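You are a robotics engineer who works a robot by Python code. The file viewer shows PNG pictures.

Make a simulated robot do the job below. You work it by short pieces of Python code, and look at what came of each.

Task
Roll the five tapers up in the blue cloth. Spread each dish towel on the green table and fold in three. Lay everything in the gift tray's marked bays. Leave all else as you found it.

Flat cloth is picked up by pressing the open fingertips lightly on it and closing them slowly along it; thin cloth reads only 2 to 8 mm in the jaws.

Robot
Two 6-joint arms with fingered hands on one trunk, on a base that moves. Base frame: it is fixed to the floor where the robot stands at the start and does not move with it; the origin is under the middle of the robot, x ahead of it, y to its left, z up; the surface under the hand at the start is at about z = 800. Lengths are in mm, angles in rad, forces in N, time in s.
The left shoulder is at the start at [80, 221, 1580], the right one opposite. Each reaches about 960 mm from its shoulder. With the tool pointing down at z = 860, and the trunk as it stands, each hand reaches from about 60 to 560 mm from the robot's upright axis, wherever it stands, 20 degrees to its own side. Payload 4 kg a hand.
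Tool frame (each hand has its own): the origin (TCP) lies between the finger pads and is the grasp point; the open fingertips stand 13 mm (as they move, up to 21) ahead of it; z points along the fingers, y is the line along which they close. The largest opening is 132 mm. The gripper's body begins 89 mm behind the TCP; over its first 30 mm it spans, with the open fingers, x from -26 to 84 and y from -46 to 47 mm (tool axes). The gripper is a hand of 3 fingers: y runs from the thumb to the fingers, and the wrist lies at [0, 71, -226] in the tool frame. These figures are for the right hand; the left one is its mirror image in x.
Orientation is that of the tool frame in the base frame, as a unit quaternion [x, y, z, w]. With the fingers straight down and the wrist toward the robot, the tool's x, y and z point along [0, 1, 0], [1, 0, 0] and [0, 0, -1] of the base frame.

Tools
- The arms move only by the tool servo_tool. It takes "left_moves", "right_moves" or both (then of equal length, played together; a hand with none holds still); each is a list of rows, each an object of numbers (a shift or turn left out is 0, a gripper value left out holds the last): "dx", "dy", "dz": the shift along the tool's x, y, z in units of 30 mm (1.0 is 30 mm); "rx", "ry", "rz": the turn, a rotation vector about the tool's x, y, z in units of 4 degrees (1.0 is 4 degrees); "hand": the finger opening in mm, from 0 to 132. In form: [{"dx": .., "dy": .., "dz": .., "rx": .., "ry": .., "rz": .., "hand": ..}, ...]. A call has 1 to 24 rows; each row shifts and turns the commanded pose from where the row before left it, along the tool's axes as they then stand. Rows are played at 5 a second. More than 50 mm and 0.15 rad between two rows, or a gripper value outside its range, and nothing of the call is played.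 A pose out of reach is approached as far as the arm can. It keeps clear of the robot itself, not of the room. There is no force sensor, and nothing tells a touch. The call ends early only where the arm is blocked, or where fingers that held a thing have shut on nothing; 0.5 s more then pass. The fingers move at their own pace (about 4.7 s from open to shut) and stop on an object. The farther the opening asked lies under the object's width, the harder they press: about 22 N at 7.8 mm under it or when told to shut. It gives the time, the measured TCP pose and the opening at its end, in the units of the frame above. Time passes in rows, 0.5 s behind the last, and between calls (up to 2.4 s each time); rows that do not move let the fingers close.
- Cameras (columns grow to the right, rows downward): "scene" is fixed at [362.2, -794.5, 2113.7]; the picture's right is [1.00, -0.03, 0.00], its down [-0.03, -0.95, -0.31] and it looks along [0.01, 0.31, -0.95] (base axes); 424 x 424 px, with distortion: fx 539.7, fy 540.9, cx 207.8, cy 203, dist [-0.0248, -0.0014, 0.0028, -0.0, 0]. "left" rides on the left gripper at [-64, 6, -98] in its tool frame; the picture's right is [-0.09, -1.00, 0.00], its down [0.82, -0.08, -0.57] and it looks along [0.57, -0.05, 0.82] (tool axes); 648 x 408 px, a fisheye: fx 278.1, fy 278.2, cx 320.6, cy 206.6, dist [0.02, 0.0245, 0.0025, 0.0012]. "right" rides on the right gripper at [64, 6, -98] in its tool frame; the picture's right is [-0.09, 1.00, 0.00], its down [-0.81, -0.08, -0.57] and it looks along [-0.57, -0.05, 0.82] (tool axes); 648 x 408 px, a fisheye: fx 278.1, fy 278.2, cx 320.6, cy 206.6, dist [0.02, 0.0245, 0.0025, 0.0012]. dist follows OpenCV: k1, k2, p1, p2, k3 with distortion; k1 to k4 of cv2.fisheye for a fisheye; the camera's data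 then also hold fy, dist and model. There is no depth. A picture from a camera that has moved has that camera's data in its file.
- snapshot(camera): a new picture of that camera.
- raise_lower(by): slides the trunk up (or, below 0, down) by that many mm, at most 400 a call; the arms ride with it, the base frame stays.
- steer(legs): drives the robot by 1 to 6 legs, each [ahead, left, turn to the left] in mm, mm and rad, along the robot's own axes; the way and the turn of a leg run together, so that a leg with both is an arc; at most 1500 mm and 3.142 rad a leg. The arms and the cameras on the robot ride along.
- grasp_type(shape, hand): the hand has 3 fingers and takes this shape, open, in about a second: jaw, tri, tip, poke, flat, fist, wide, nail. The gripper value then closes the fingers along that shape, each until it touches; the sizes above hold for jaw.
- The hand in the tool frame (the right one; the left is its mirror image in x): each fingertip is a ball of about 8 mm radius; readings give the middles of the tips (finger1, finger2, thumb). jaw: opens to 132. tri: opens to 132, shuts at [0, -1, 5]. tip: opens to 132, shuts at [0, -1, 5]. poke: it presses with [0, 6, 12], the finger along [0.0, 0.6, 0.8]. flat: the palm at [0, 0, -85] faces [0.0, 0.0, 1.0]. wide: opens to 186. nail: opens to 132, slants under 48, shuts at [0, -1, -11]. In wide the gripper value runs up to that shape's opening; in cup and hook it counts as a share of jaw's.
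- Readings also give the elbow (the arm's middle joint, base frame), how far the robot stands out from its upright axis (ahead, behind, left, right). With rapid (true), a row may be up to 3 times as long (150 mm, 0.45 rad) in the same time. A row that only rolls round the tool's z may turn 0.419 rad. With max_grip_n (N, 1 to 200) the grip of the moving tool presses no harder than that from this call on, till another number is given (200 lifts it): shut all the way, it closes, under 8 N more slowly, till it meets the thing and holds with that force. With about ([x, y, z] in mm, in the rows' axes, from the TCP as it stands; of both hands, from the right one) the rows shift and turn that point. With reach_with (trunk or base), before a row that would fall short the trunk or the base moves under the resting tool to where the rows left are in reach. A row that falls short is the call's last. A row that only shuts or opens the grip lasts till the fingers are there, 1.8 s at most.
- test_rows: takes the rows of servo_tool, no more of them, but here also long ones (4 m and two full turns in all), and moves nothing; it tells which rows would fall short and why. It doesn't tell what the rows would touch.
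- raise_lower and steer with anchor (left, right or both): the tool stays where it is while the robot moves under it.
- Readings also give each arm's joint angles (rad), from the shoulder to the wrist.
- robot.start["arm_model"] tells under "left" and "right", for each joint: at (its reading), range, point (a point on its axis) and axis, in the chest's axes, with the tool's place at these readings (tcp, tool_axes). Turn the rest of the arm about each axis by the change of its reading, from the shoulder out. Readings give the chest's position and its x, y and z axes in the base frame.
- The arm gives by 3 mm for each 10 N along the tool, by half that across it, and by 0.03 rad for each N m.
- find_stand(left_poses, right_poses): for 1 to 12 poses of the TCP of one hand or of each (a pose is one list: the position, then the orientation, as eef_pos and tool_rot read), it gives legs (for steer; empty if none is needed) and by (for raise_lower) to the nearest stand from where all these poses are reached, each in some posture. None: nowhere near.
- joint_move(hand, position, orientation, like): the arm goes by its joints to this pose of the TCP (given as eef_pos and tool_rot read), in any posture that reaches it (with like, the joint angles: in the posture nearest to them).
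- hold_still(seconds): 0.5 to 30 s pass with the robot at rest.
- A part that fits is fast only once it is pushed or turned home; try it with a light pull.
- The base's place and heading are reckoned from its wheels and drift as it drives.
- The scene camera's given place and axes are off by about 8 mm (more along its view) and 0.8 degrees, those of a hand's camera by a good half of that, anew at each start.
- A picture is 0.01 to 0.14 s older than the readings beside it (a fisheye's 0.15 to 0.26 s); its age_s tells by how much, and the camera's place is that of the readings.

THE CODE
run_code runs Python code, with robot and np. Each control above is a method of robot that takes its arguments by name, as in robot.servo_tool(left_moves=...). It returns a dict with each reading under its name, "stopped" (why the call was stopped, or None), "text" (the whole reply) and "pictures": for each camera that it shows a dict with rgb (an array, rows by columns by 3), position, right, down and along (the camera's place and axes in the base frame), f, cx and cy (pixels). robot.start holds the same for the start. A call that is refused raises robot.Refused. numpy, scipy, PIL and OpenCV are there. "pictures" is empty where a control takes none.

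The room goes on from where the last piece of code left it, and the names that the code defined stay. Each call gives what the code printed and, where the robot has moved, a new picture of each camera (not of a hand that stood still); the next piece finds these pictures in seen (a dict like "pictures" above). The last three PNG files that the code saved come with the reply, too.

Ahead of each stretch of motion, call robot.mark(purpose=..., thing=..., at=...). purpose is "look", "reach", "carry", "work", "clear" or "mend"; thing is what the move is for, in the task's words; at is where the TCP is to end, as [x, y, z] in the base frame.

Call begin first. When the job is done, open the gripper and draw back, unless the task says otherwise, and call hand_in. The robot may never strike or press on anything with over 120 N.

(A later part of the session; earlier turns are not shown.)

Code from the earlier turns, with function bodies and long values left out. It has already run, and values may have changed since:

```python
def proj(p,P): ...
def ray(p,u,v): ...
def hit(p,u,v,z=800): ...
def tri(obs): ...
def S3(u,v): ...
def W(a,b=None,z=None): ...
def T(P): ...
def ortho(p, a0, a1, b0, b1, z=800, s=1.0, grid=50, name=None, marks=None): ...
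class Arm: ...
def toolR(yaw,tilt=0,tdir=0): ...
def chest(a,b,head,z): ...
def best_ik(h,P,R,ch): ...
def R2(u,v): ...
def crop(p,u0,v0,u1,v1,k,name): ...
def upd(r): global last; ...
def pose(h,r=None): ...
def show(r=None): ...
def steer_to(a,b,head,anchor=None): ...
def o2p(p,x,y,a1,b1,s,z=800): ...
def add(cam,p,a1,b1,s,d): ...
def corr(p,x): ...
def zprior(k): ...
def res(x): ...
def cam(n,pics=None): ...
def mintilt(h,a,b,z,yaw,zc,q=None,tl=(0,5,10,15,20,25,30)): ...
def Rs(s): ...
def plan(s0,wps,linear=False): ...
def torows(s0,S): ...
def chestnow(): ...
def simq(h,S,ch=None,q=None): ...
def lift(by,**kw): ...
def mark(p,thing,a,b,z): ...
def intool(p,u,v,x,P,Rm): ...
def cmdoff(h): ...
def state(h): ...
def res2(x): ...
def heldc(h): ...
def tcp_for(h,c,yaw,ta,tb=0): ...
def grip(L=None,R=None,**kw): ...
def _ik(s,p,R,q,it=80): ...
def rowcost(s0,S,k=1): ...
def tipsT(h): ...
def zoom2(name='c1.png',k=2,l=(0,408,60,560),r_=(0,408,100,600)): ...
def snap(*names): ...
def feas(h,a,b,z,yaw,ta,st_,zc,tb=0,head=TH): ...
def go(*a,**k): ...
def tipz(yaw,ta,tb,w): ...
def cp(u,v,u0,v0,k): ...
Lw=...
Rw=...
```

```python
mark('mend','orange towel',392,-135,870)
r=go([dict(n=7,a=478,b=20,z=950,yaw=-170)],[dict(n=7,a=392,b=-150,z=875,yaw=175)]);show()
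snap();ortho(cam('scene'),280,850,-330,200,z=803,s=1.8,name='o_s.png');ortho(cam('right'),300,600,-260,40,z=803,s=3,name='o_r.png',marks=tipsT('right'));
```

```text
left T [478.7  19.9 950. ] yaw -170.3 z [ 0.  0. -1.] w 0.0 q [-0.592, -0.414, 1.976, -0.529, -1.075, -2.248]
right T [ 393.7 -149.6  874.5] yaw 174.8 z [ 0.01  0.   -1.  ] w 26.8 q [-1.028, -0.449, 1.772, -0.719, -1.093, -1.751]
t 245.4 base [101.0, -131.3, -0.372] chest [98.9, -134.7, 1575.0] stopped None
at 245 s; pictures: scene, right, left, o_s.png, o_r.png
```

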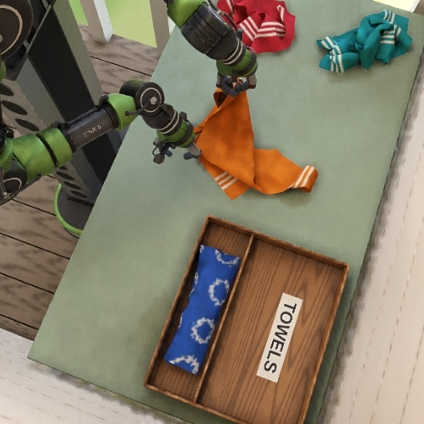

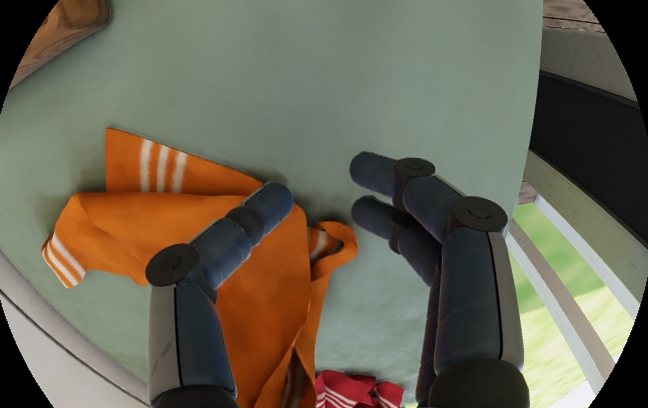

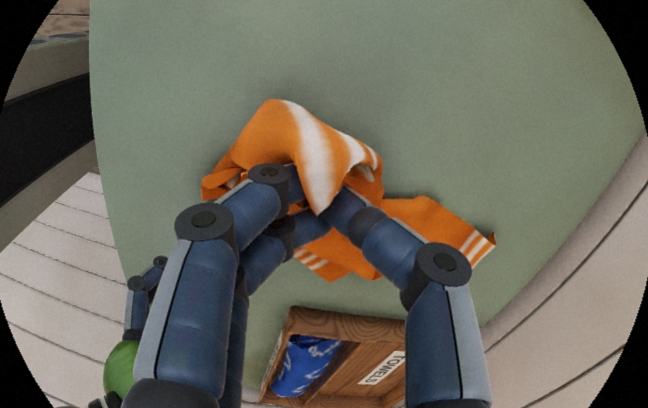

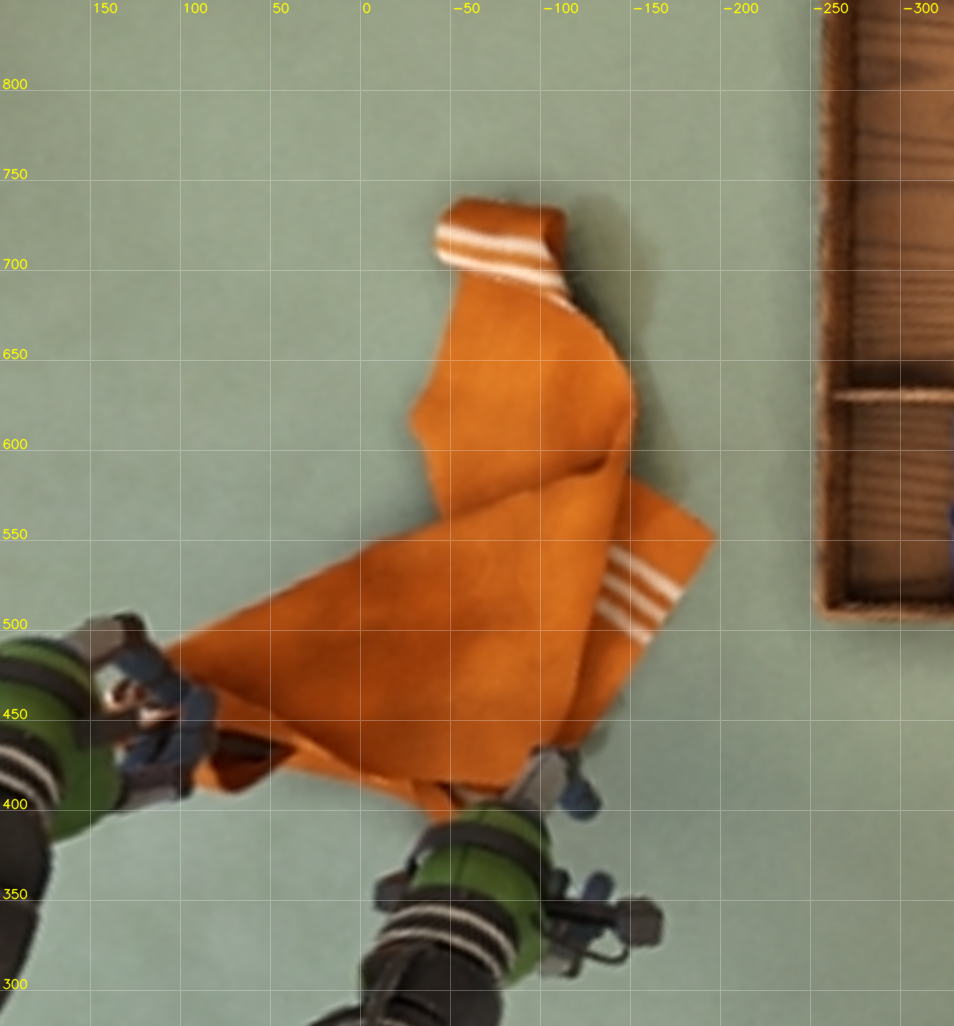

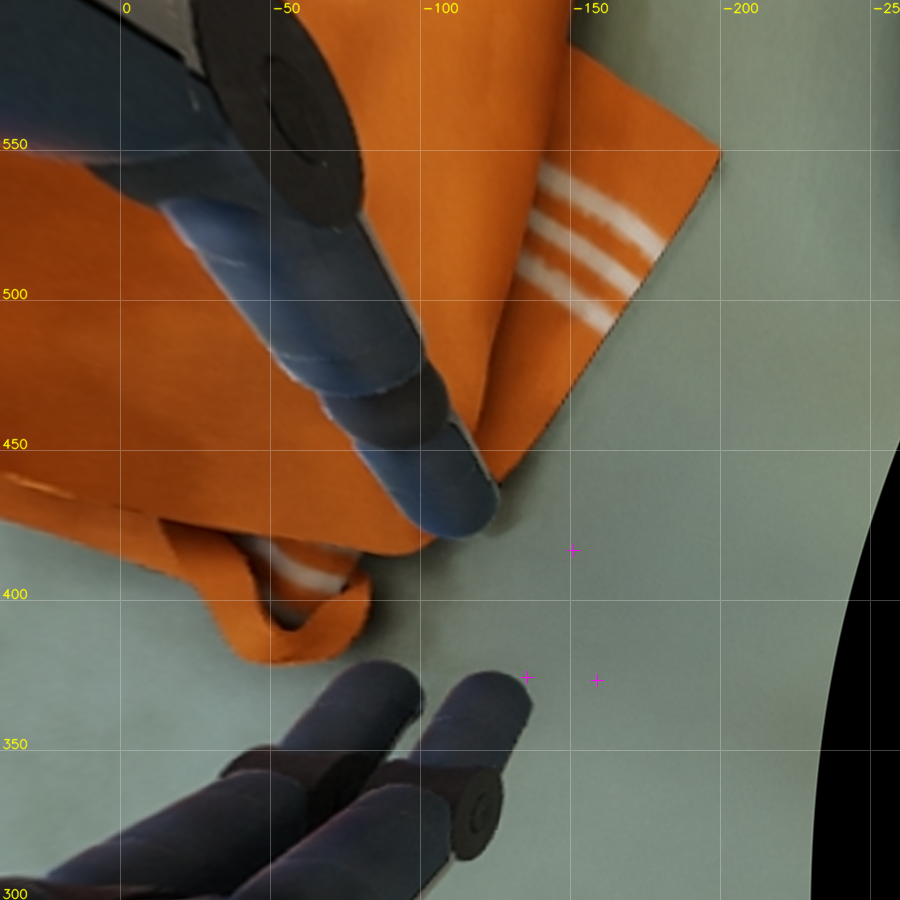

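```python
crop(seen['right'],270,190,400,400,6,'c1.png');crop(seen['left'],170,90,330,250,6,'c2.png')
```

```text
at 245 s; pictures: c1.png, c2.png
```

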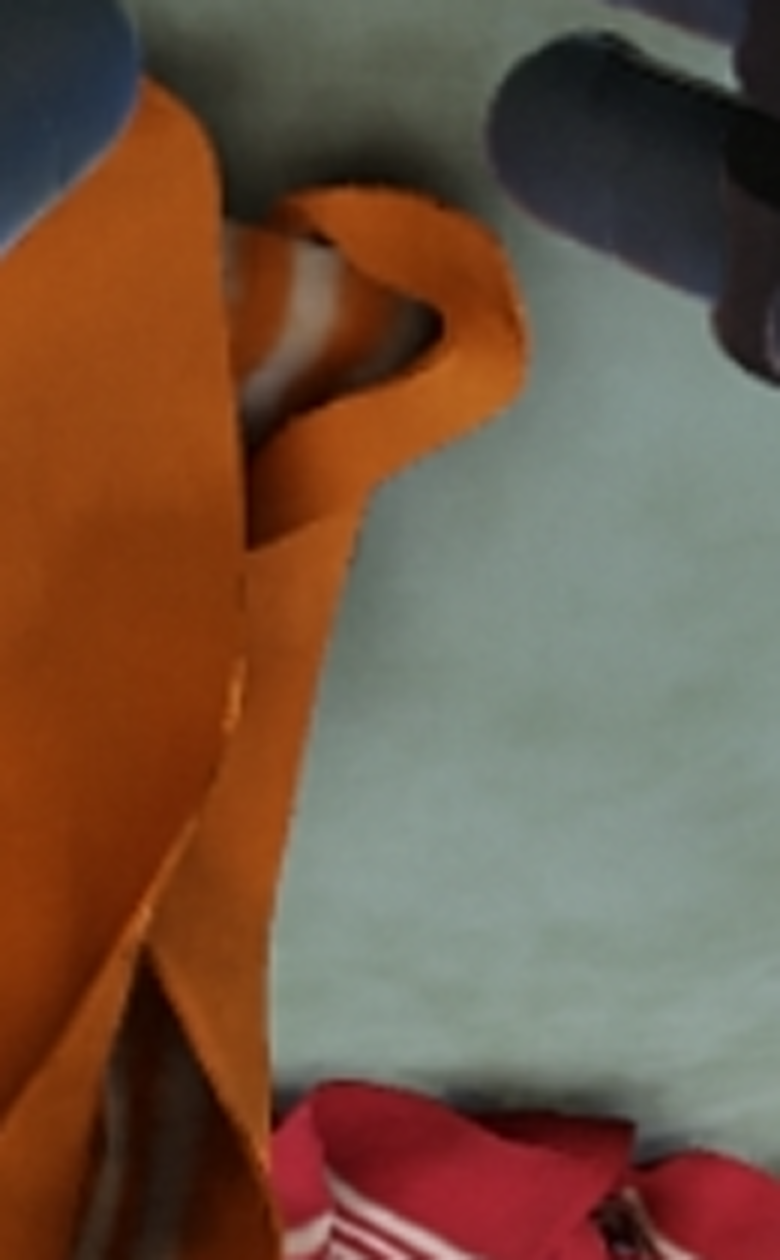

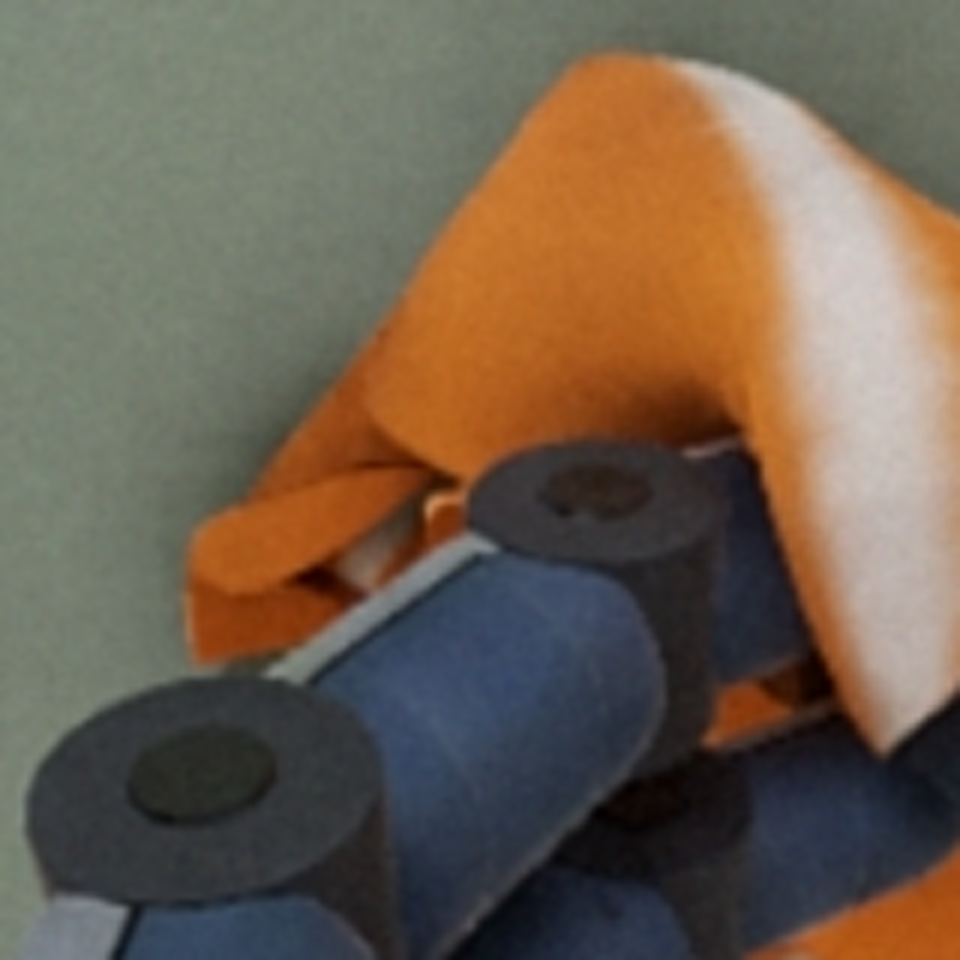

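```python
mark('mend','orange towel',388,-68,814)
r=go(R=[dict(n=5,a=385,b=-72,z=850,yaw=175,h=21),dict(n=4,a=388,b=-68,z=813.5)]);print(cmdoff('right'))
r=grip(R=0,max_grip_n=25);print(r['right_fingertips'])
r=go(R=[dict(n=5,a=385,b=-115,z=875)]);show()
```

```text
[-0.46118993  0.58574874 -1.90615344]
[[12.7, 2.7, 4.6], [-12.6, 1.4, 5.2], [-0.3, -10.8, 2.8]]
left T [478.6  20.  949.9] yaw -170.3 z [ 0.  0. -1.] w 0.0 q [-0.592, -0.414, 1.976, -0.529, -1.075, -2.248]
right T [ 385.9 -114.6  874.4] yaw 175.4 z [ 0.01  0.   -1.  ] w 0.8 q [-1.138, -0.382, 1.728, -0.723, -1.175, -1.686]
t 251.3 base [101.0, -131.3, -0.372] chest [98.9, -134.7, 1575.0] stopped None
at 251 s; pictures: scene, right
```

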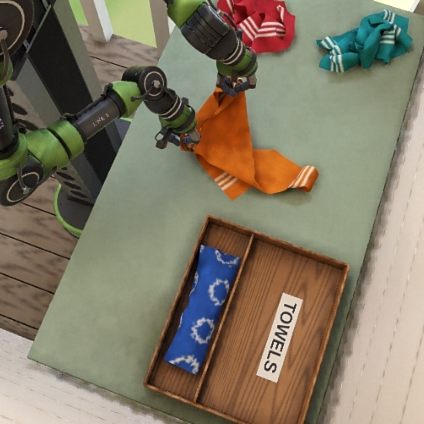

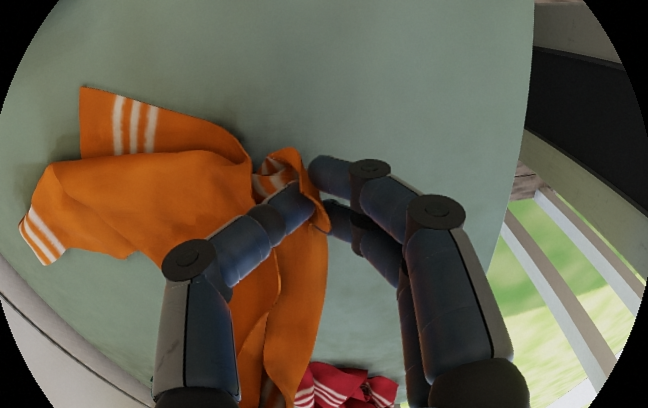

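```python
mark('work','orange towel',720,-160,1250)
r=go([dict(n=5,a=520,b=30,z=1030,yaw=-168,ta=4),dict(n=8,a=720,b=40,z=1250,yaw=-166,ta=10)],[dict(n=5,a=490,b=-150,z=1015,yaw=172,ta=4),dict(n=8,a=720,b=-160,z=1250,yaw=168,ta=10)]);show()
snap('scene');crop(seen['scene'],240,0,424,200,5,'c1.png')
```

```text
left T [ 721.2   41.2 1248.9] yaw -165.7 z [ 0.17  0.   -0.99] w 0.0 q [-0.278, 0.312, 2.103, -0.361, -1.606, -2.779]
right T [ 721.1 -160.1 1249.2] yaw 167.8 z [ 0.17  0.   -0.98] w 0.8 q [-0.393, 0.342, 2.054, -0.428, -1.607, -2.716]
t 255.5 base [101.0, -131.3, -0.372] chest [101.9, -135.6, 1575.0] stopped None
at 256 s; pictures: scene, right, left, c1.png
```

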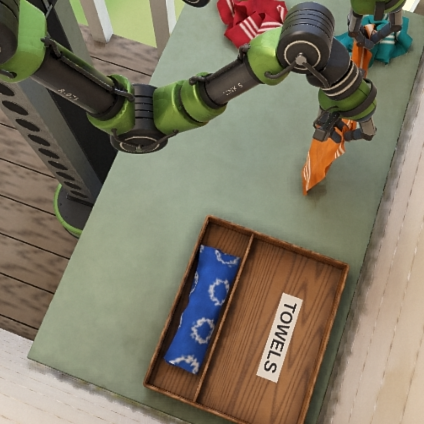

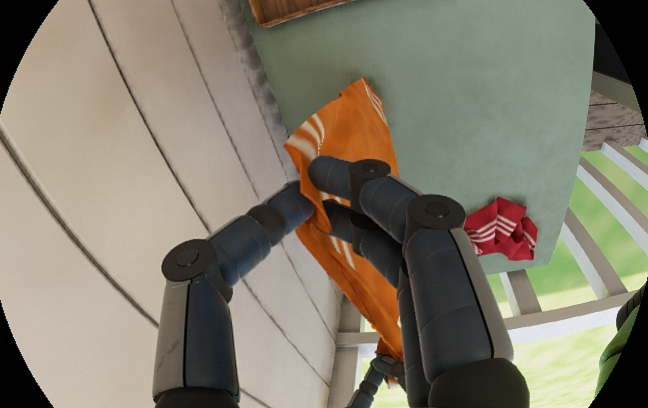

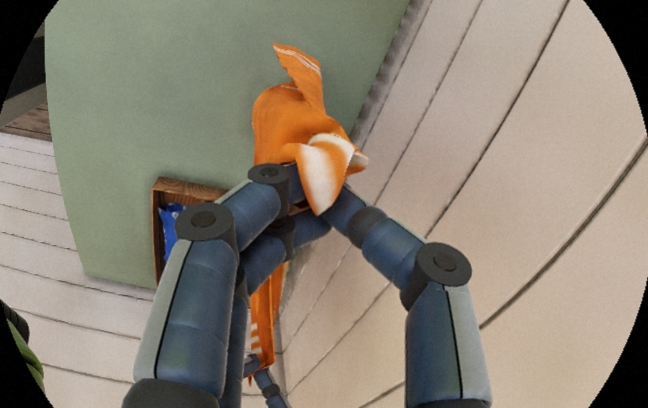

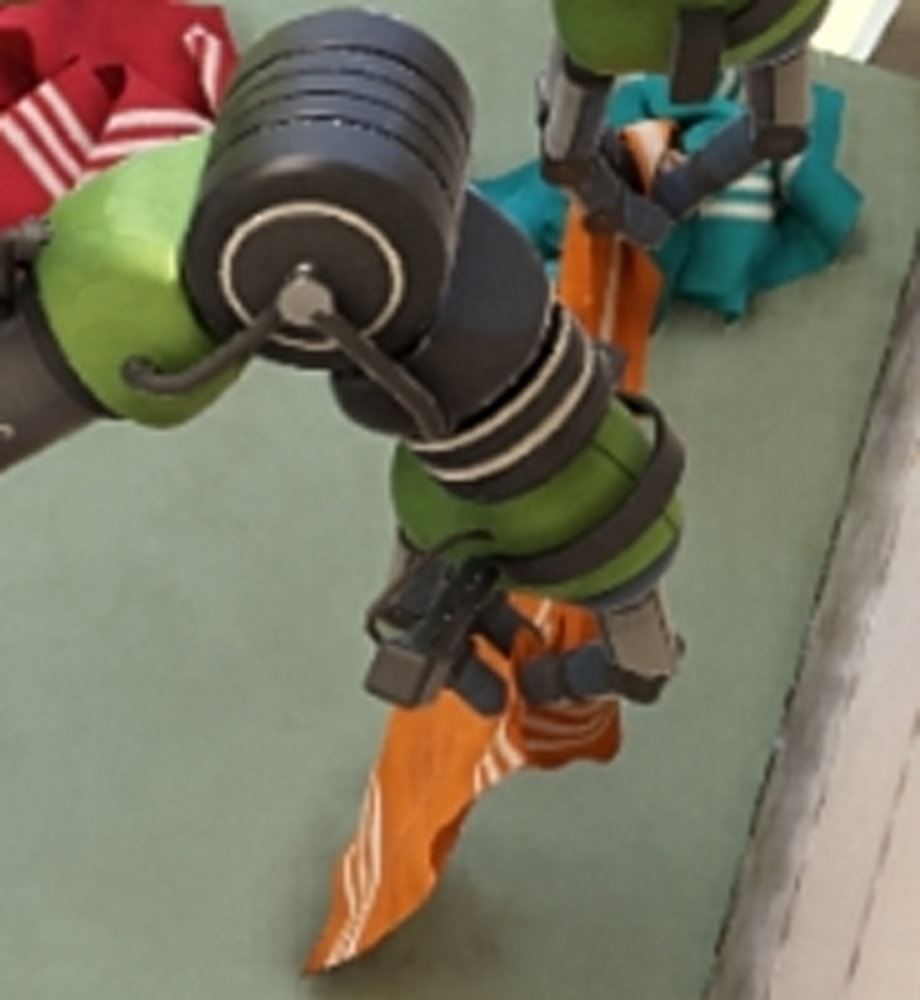

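```python
X,e=tri([(cam('scene'),*cp(305,975,240,0,5)),(cam('right'),365,78)]);print(T(X).round(0),e)
print(T(hit(cam('left'),274,44,z=X[2])).round(0), T(hit(cam('right'),365,78,z=820)).round(0),T(hit(cam('scene'),*cp(305,975,240,0,5),z=820)).round(0))
zoom2(k=3,l=(20,400,220,420),r_=(20,400,250,450))
```

```text
[ 716. -119.  782.] [array([0.3, 0.1]), array([ 0.4, -0.1])]
[702.  60. 782.] [ 714. -126.  820.] [ 713. -132.  820.]
at 256 s; pictures: c1.png
```

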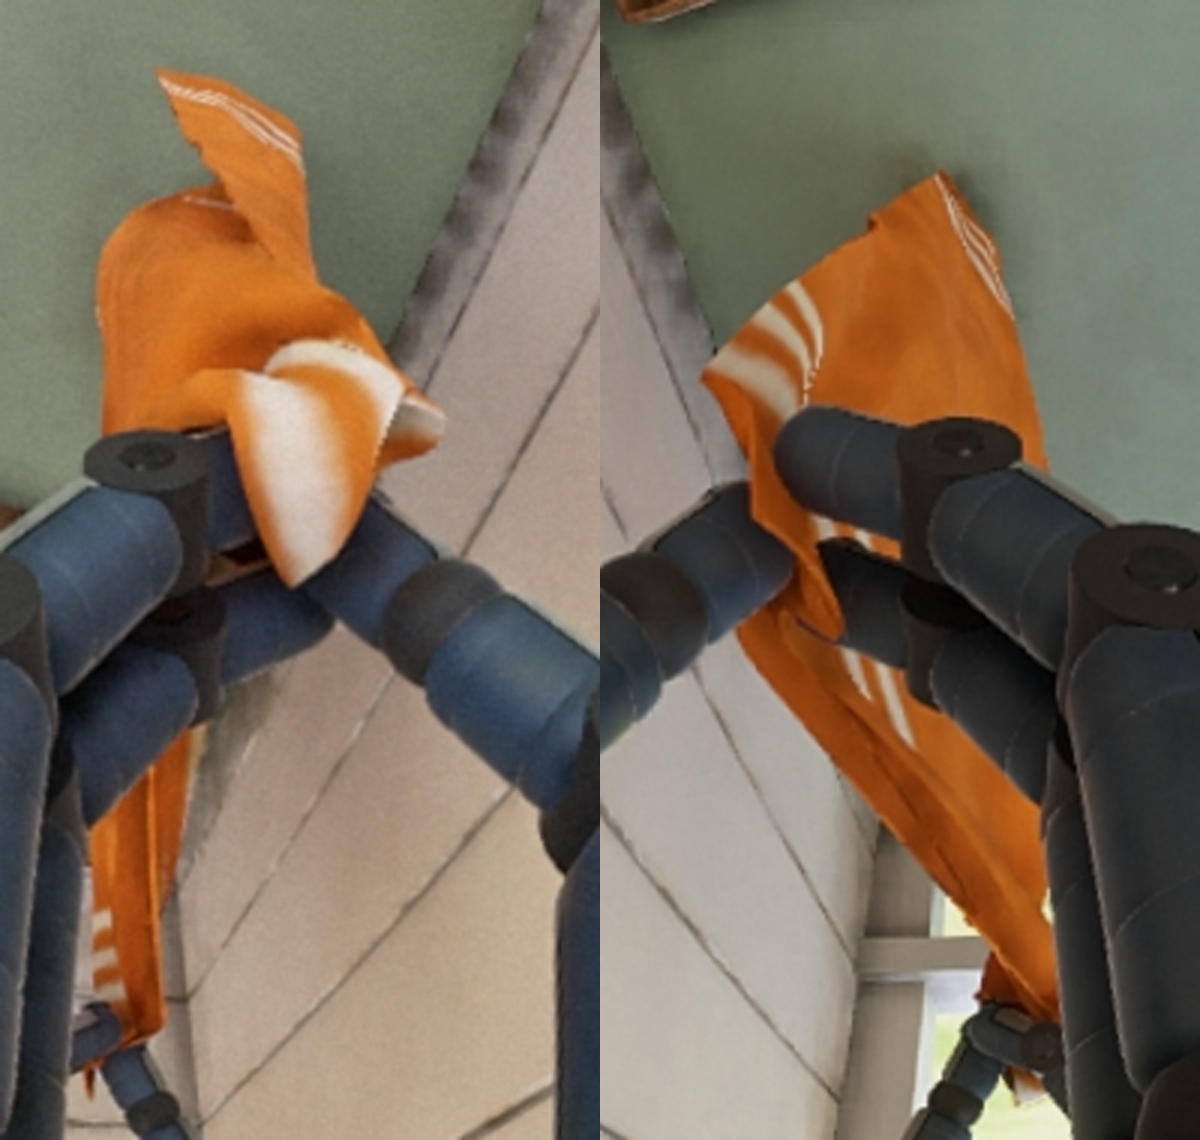

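```python
mark('work','orange towel',385,-170,822)
r=go([dict(n=4,a=800,b=46,z=1245,yaw=-163,ta=12),dict(n=8,a=610,b=48,z=1060,yaw=-168,ta=4),dict(n=7,a=425,z=870,yaw=-176,ta=0),dict(n=4,a=385,z=822,yaw=-180)],
     [dict(n=4,a=800,b=-166,z=1245,yaw=166,ta=12),dict(n=8,a=610,b=-168,z=1060,yaw=170,ta=4),dict(n=7,a=425,z=870,yaw=176,ta=0),dict(n=4,a=385,z=822,yaw=180)]);show()
snap();ortho(cam('scene'),300,900,-300,200,z=803,s=1.8,name='o_s.png');
```

```text
left T [385.3  46.3 822.5] yaw -179.7 z [ 0.  0. -1.] w 0.0 q [-0.75, -0.543, 1.651, -0.749, -0.703, -1.908]
right T [ 383.8 -167.3  822.6] yaw 179.8 z [-0.  0. -1.] w 0.8 q [-0.991, -0.45, 1.607, -0.764, -0.89, -1.726]
t 263.0 base [101.0, -131.3, -0.372] chest [98.5, -134.5, 1575.0] stopped None
at 263 s; pictures: scene, right, left, o_s.png
```

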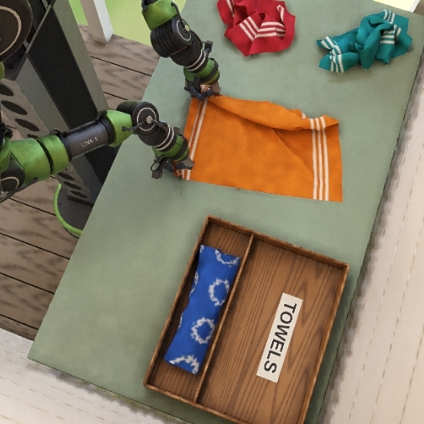

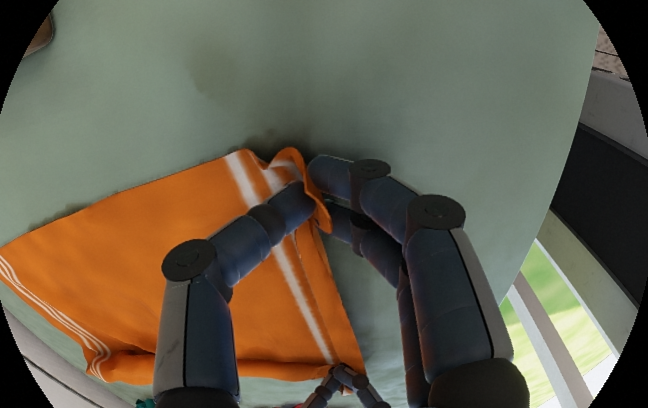

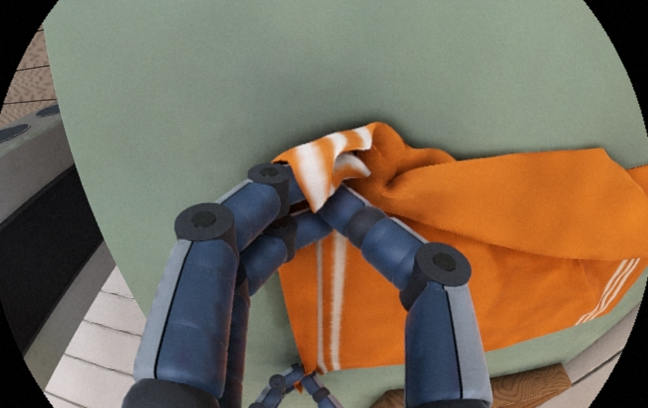

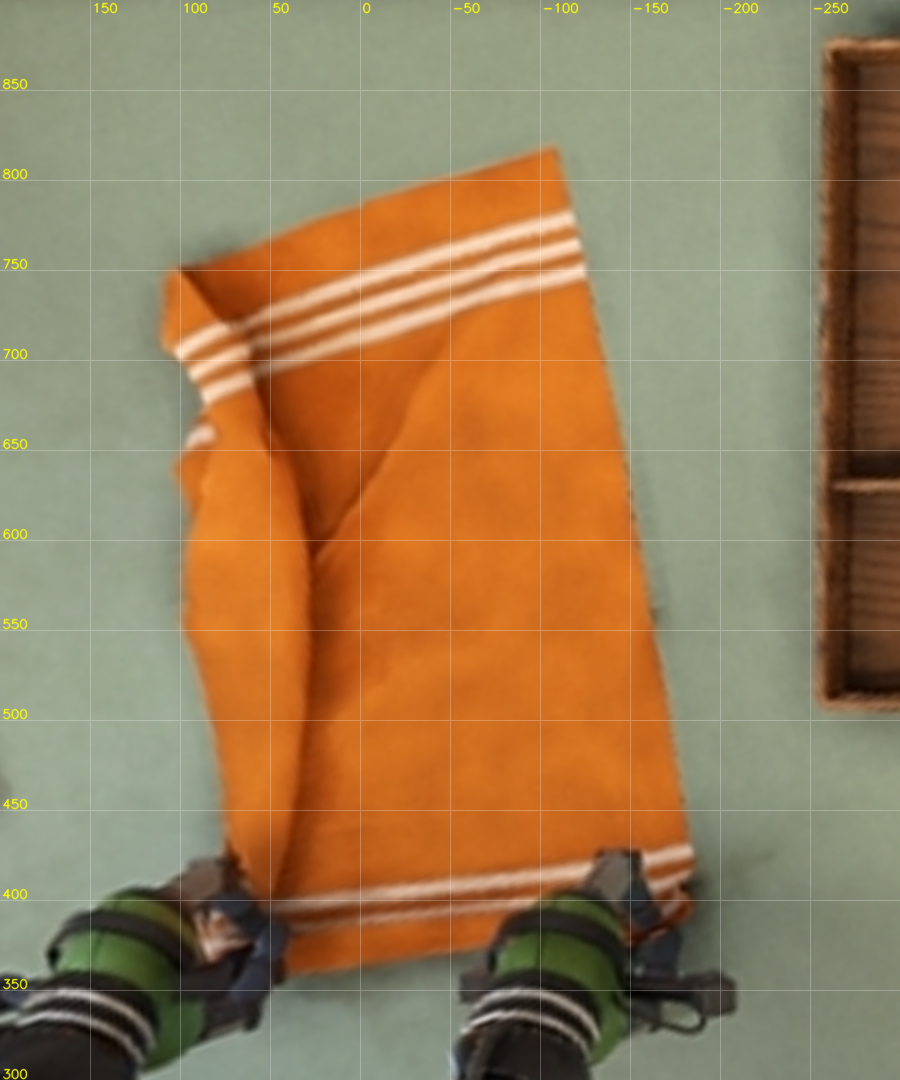

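```python
mark('mend','orange towel',385,85,880)
r=go([dict(n=6,b=56,z=820,h=34),dict(n=4,a=385,b=88,z=880,yaw=-172)]);show()
snap();ortho(cam('scene'),300,900,-300,200,z=803,s=1.8,name='o_s.png');ortho(cam('left'),300,560,-60,180,z=806,s=3.5,name='o_r.png',marks=tipsT('left'));
```

```text
left T [384.4  87.8 880. ] yaw -172.2 z [ 0. -0. -1.] w 34.6 q [-0.525, -0.661, 1.892, -0.618, -0.744, -2.126]
right T [ 384.1 -168.2  822.5] yaw 179.8 z [-0.  0. -1.] w 0.8 q [-0.986, -0.452, 1.607, -0.763, -0.888, -1.733]
t 266.2 base [101.0, -131.3, -0.372] chest [98.4, -134.3, 1574.9] stopped None
at 266 s; pictures: scene, left, o_s.png, o_r.png
```

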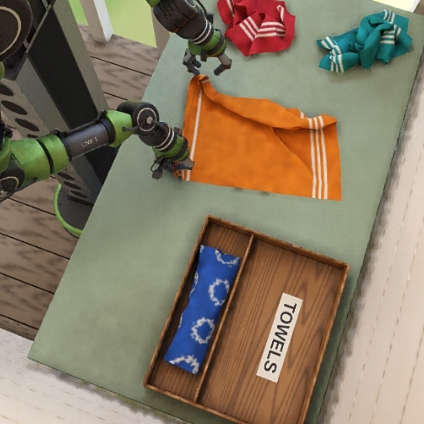

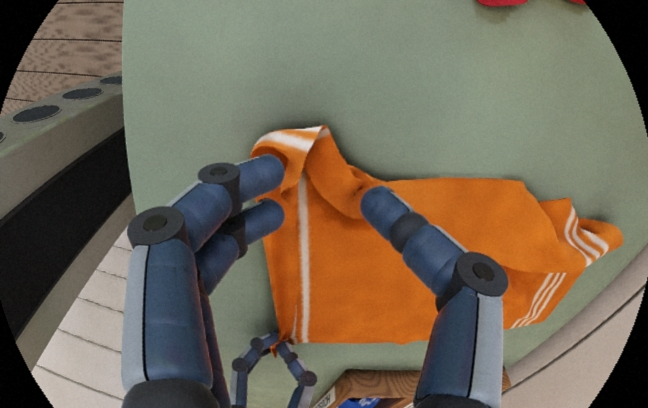

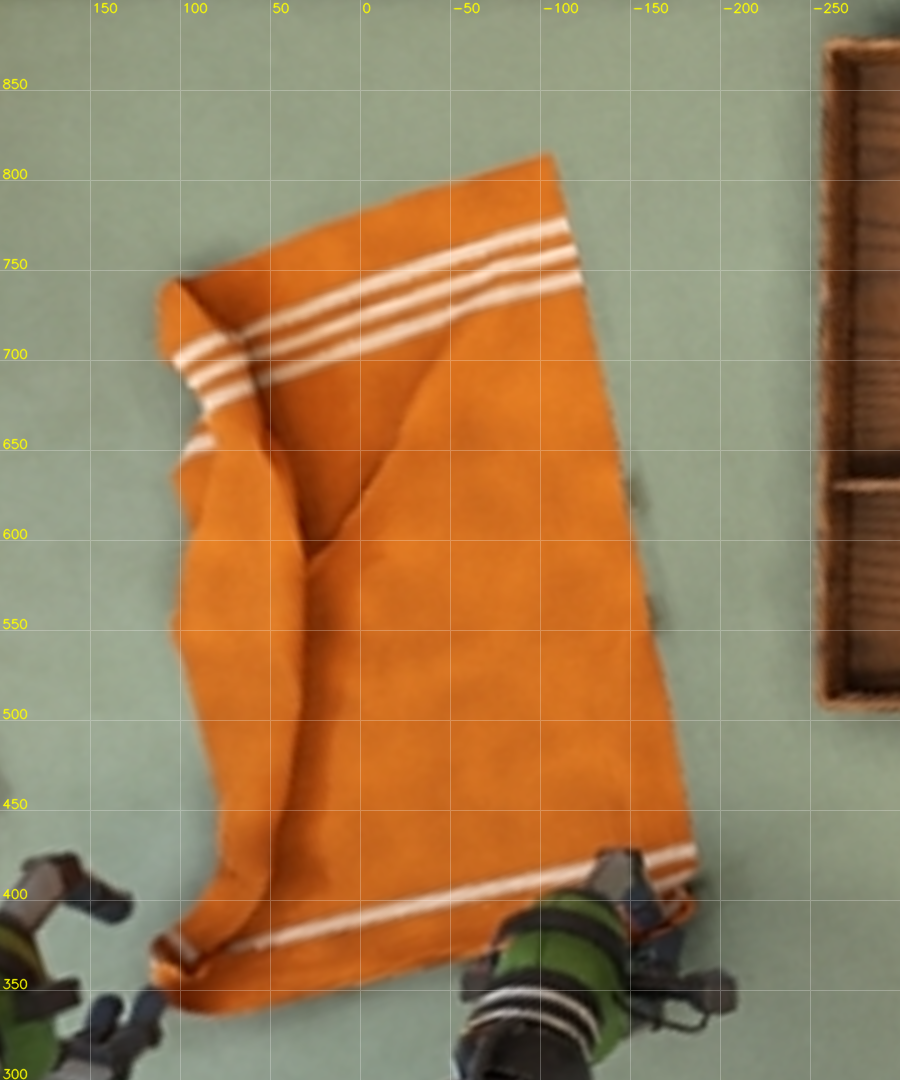

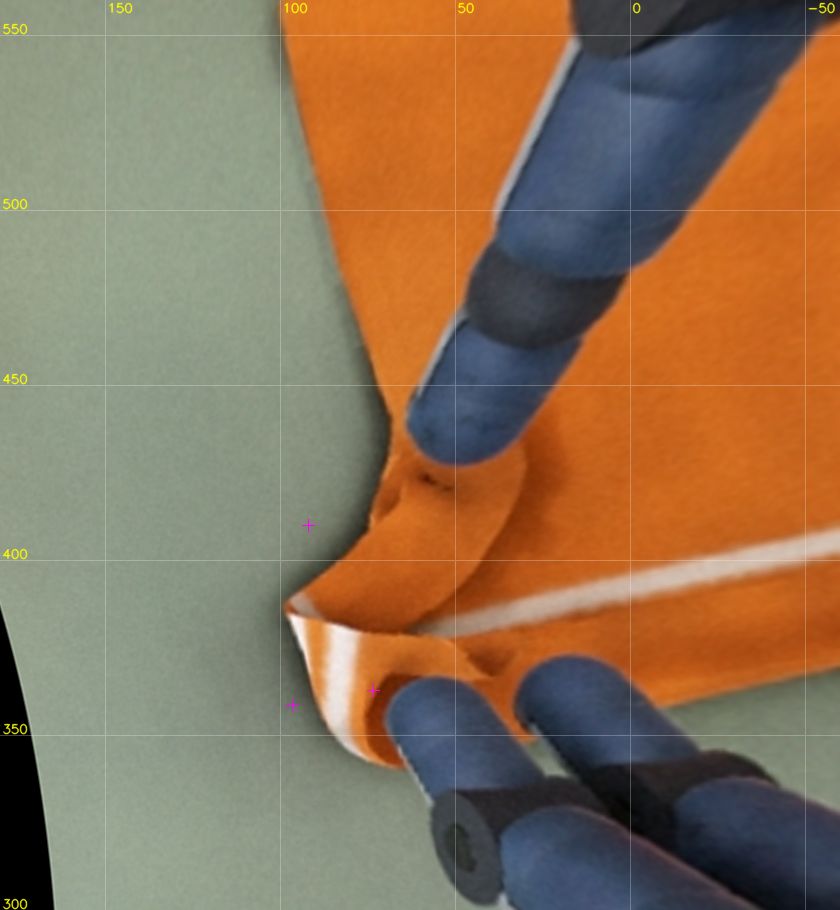

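```python
crop(seen['left'],220,100,420,370,4.5,'c1.png');snap('right');crop(seen['right'],200,120,420,408,4,'c2.png');crop(seen['scene'],165,60,260,200,7,'c3.png')
```

```text
at 266 s; pictures: c1.png, c2.png, c3.png
```

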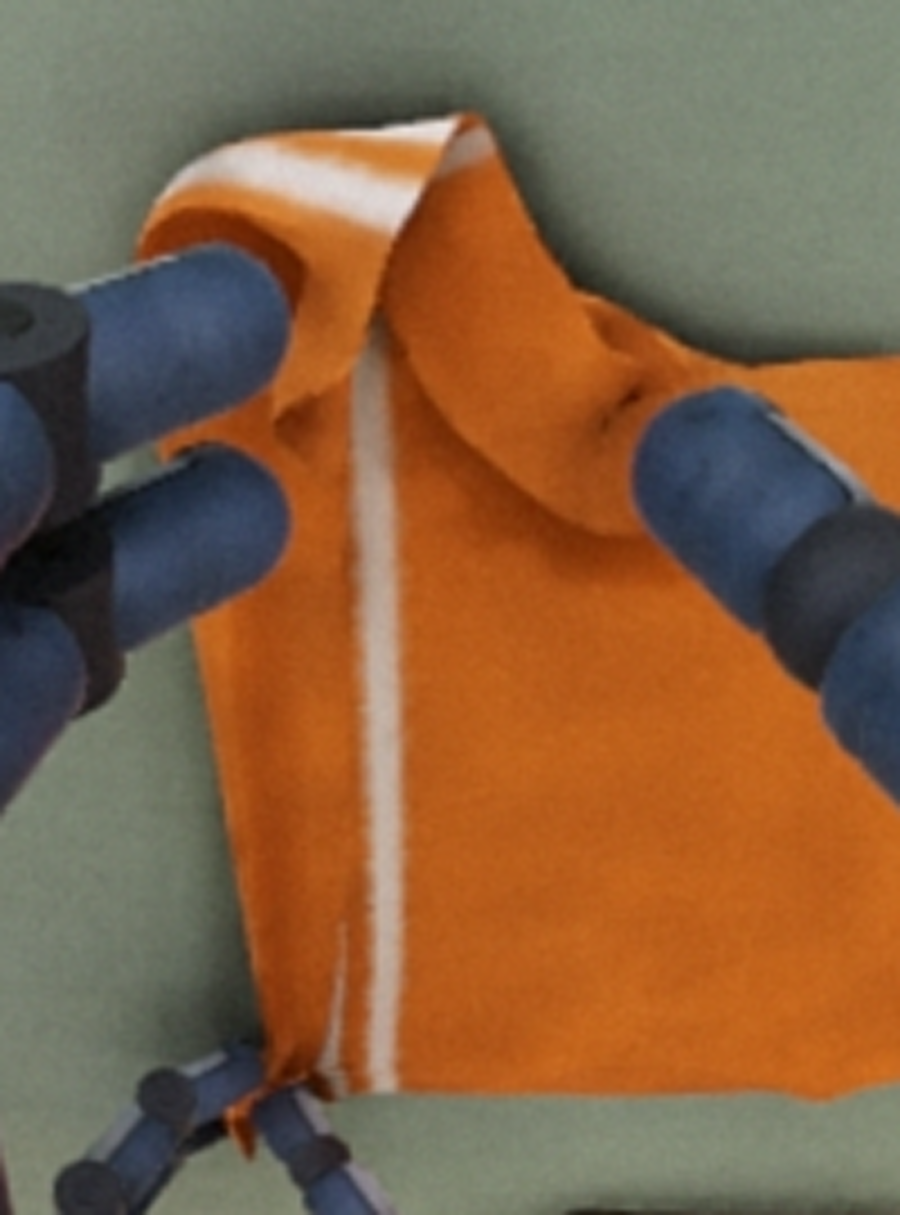

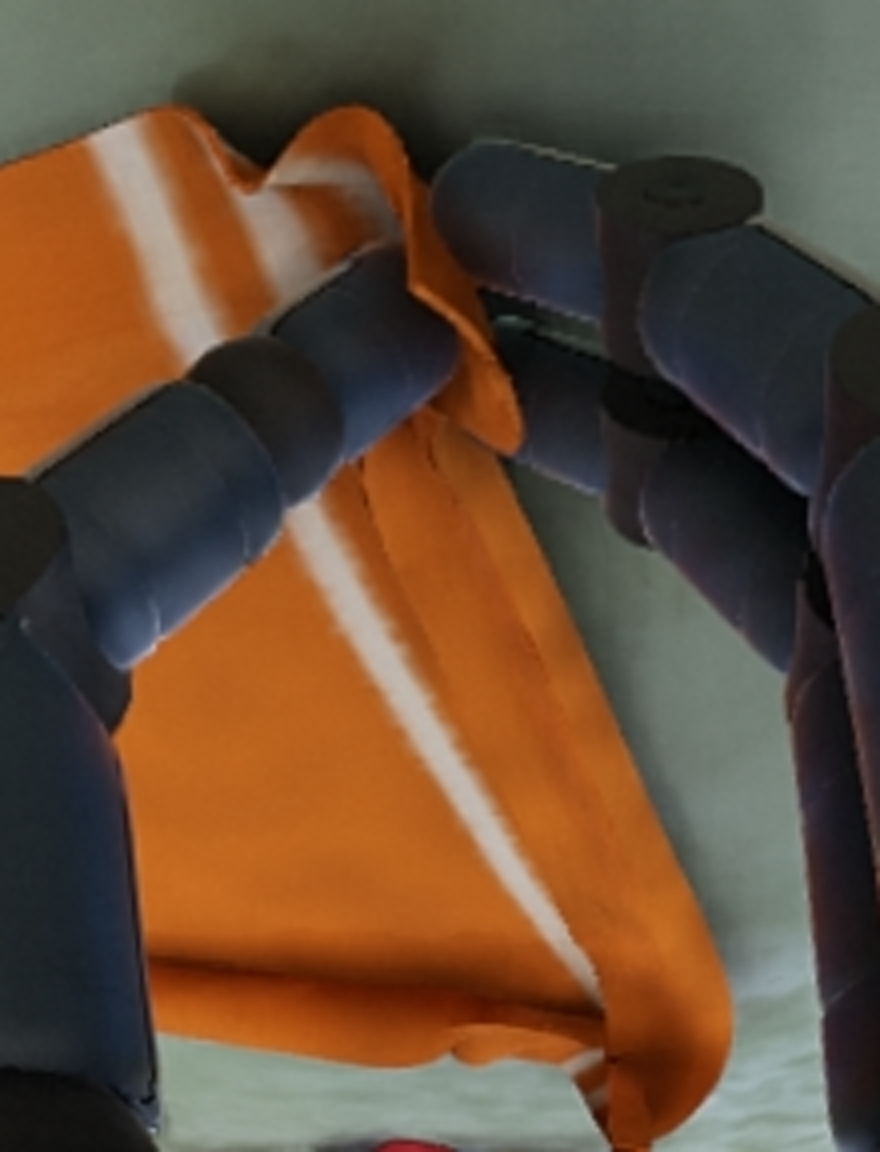

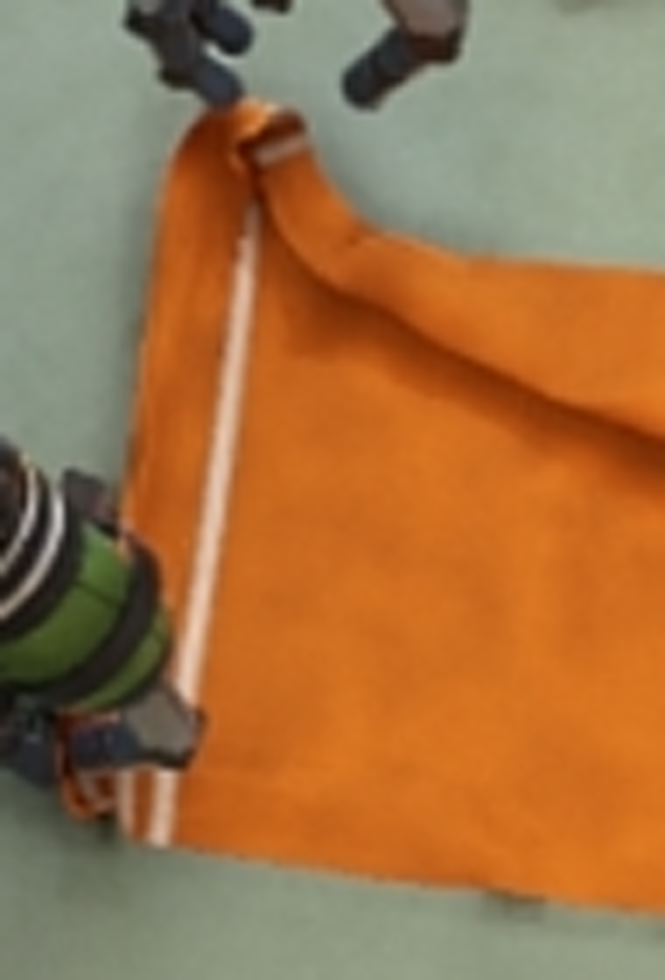

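```python
Sc,Lc,Rc=cam('scene'),cam('left'),cam('right')
for n,l_,s_ in(('tip',(275,405),(233,157)),('top',(465,115),(295,110)),('stripe_in',(470,150),(280,150))):
    X,e=tri([(Lc,*cp(*l_,220,100,4.5)),(Sc,*cp(*s_,165,60,7))]);print(n,T(X).round(0),e)
for z in(805,815,825,835,845):print(z,[T(hit(Lc,*cp(*p,220,100,4.5),z=z))[:2].round(0) for p in((275,405),(345,385),(390,240),(465,115),(300,270),(140,250))])
```

```text
tip [367.  67. 844.] [array([-0.5,  0. ]), array([0.1, 0. ])]
top [381. 104. 827.] [array([-4.5,  0.4]), array([1., 0.])]
stripe_in [382.  94. 814.] [array([-8.5,  0.7]), array([2. , 0.1])]
805 [array([366.,  42.]), array([377.,  49.]), array([379.,  76.]), array([385.,  98.]), array([366.,  68.]), array([341.,  66.])]
815 [array([367.,  49.]), array([377.,  55.]), array([379.,  80.]), array([385., 101.]), array([367.,  73.]), array([343.,  71.])]
825 [array([367.,  55.]), array([376.,  61.]), array([378.,  85.]), array([384., 104.]), array([367.,  78.]), array([344.,  76.])]
835 [array([367.,  62.]), array([376.,  67.]), array([378.,  89.]), array([383., 108.]), array([367.,  83.]), array([346.,  81.])]
845 [array([367.,  68.]), array([376.,  73.]), array([377.,  94.]), array([382., 111.]), array([367.,  88.]), array([348.,  86.])]
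at 266 s; pictures: none, as the robot has not moved
```

```python
mark('mend','orange towel',371,75,839)
r=go([dict(n=5,a=371,b=75,z=839,yaw=-180,h=26)]);r=grip(L=0,max_grip_n=25)
r=go([dict(n=5,a=372,b=100,z=868)]);show()
snap('left','scene');crop(seen['left'],200,80,440,370,4,'c1.png');ortho(cam('scene'),300,900,-300,200,z=803,s=1.8,name='o_s.png');
```

```text
left T [371.1  99.7 867.2] yaw -179.7 z [-0.  0. -1.] w 0.0 q [-0.401, -0.696, 1.861, -0.494, -0.562, -2.403]
right T [ 384.1 -168.1  822.5] yaw 179.8 z [-0.  0. -1.] w 0.8 q [-0.986, -0.452, 1.607, -0.763, -0.888, -1.733]
t 271.5 base [101.0, -131.3, -0.372] chest [98.2, -134.2, 1574.9] stopped None
at 272 s; pictures: scene, left, c1.png, o_s.png
```

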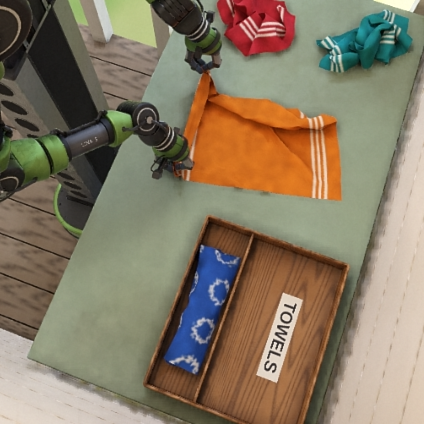

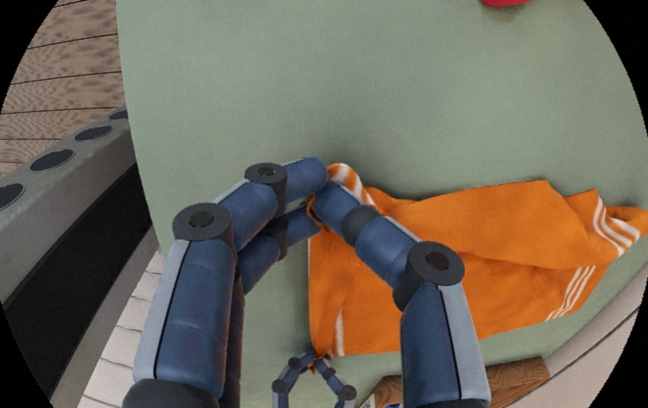

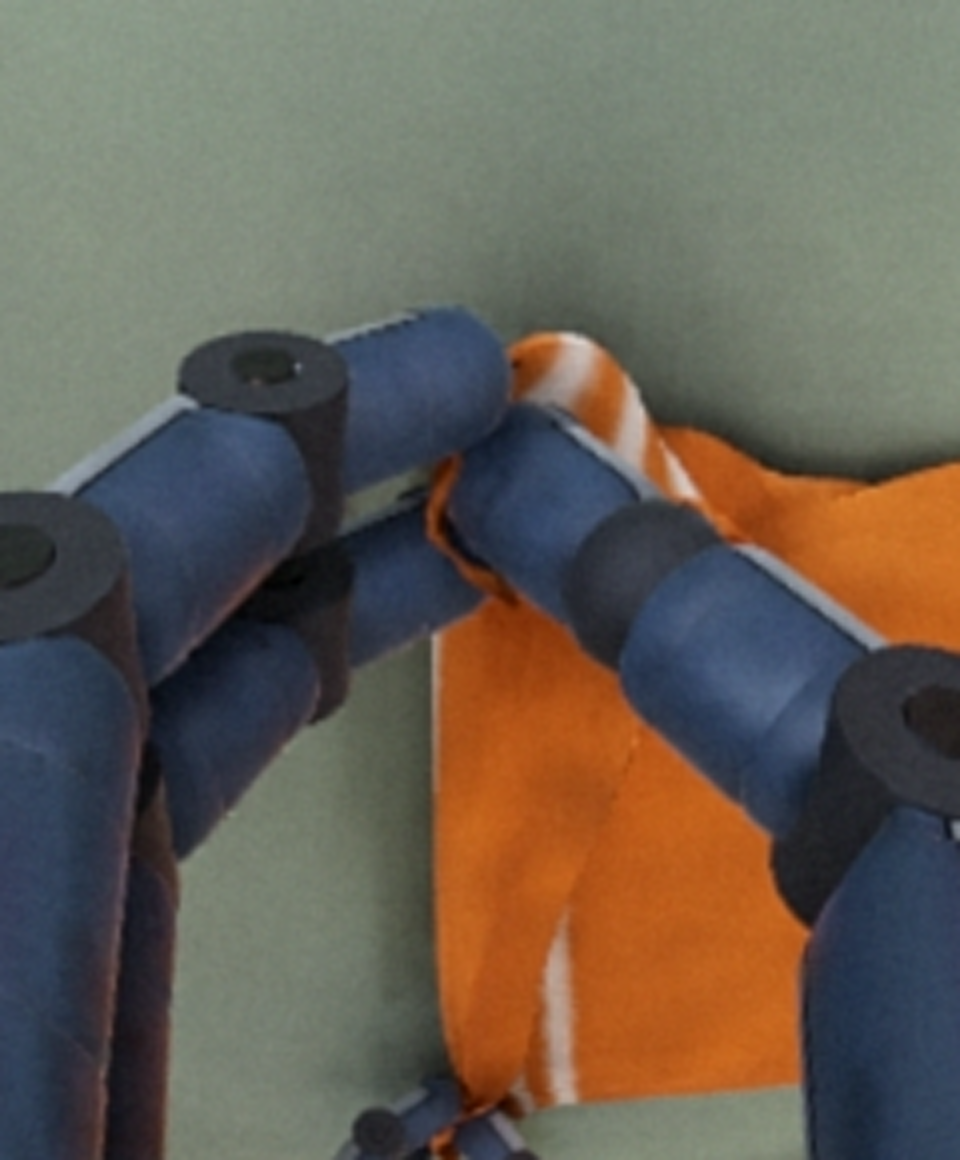

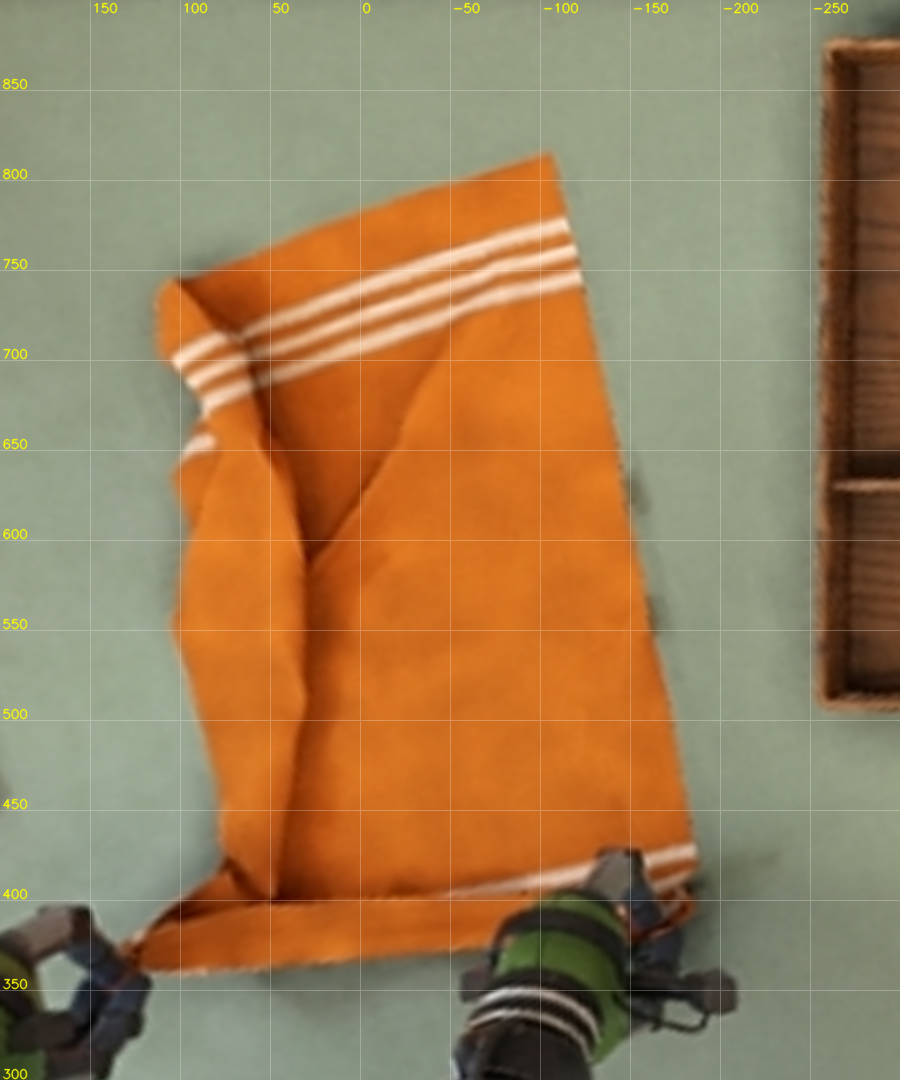

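```python
mark('work','orange towel',740,-200,1305)
r=go([dict(n=6,a=520,b=85,z=1070,yaw=-172,ta=4),dict(n=8,a=745,b=78,z=1305,yaw=-163,ta=12)],[dict(n=6,a=520,b=-188,z=1065,yaw=172,ta=4),dict(n=8,a=745,b=-200,z=1305,yaw=165,ta=12)]);show()
snap();crop(seen['scene'],240,0,424,220,4.5,'c1.png');zoom2('c2.png',k=3,l=(20,408,220,420),r_=(20,408,250,450))
```

```text
left T [ 744.4   77.9 1304.8] yaw -162.6 z [ 0.21  0.   -0.98] w 0.0 q [-0.188, 0.431, 2.115, -0.332, -1.682, -2.827]
right T [ 743.7 -199.3 1306.1] yaw 164.7 z [ 0.21  0.   -0.98] w 0.8 q [-0.302, 0.449, 2.087, -0.403, -1.686, -2.782]
t 275.6 base [101.0, -131.3, -0.372] chest [102.1, -135.6, 1575.0] stopped None
at 277 s; pictures: scene, right, left, c1.png, c2.png
```

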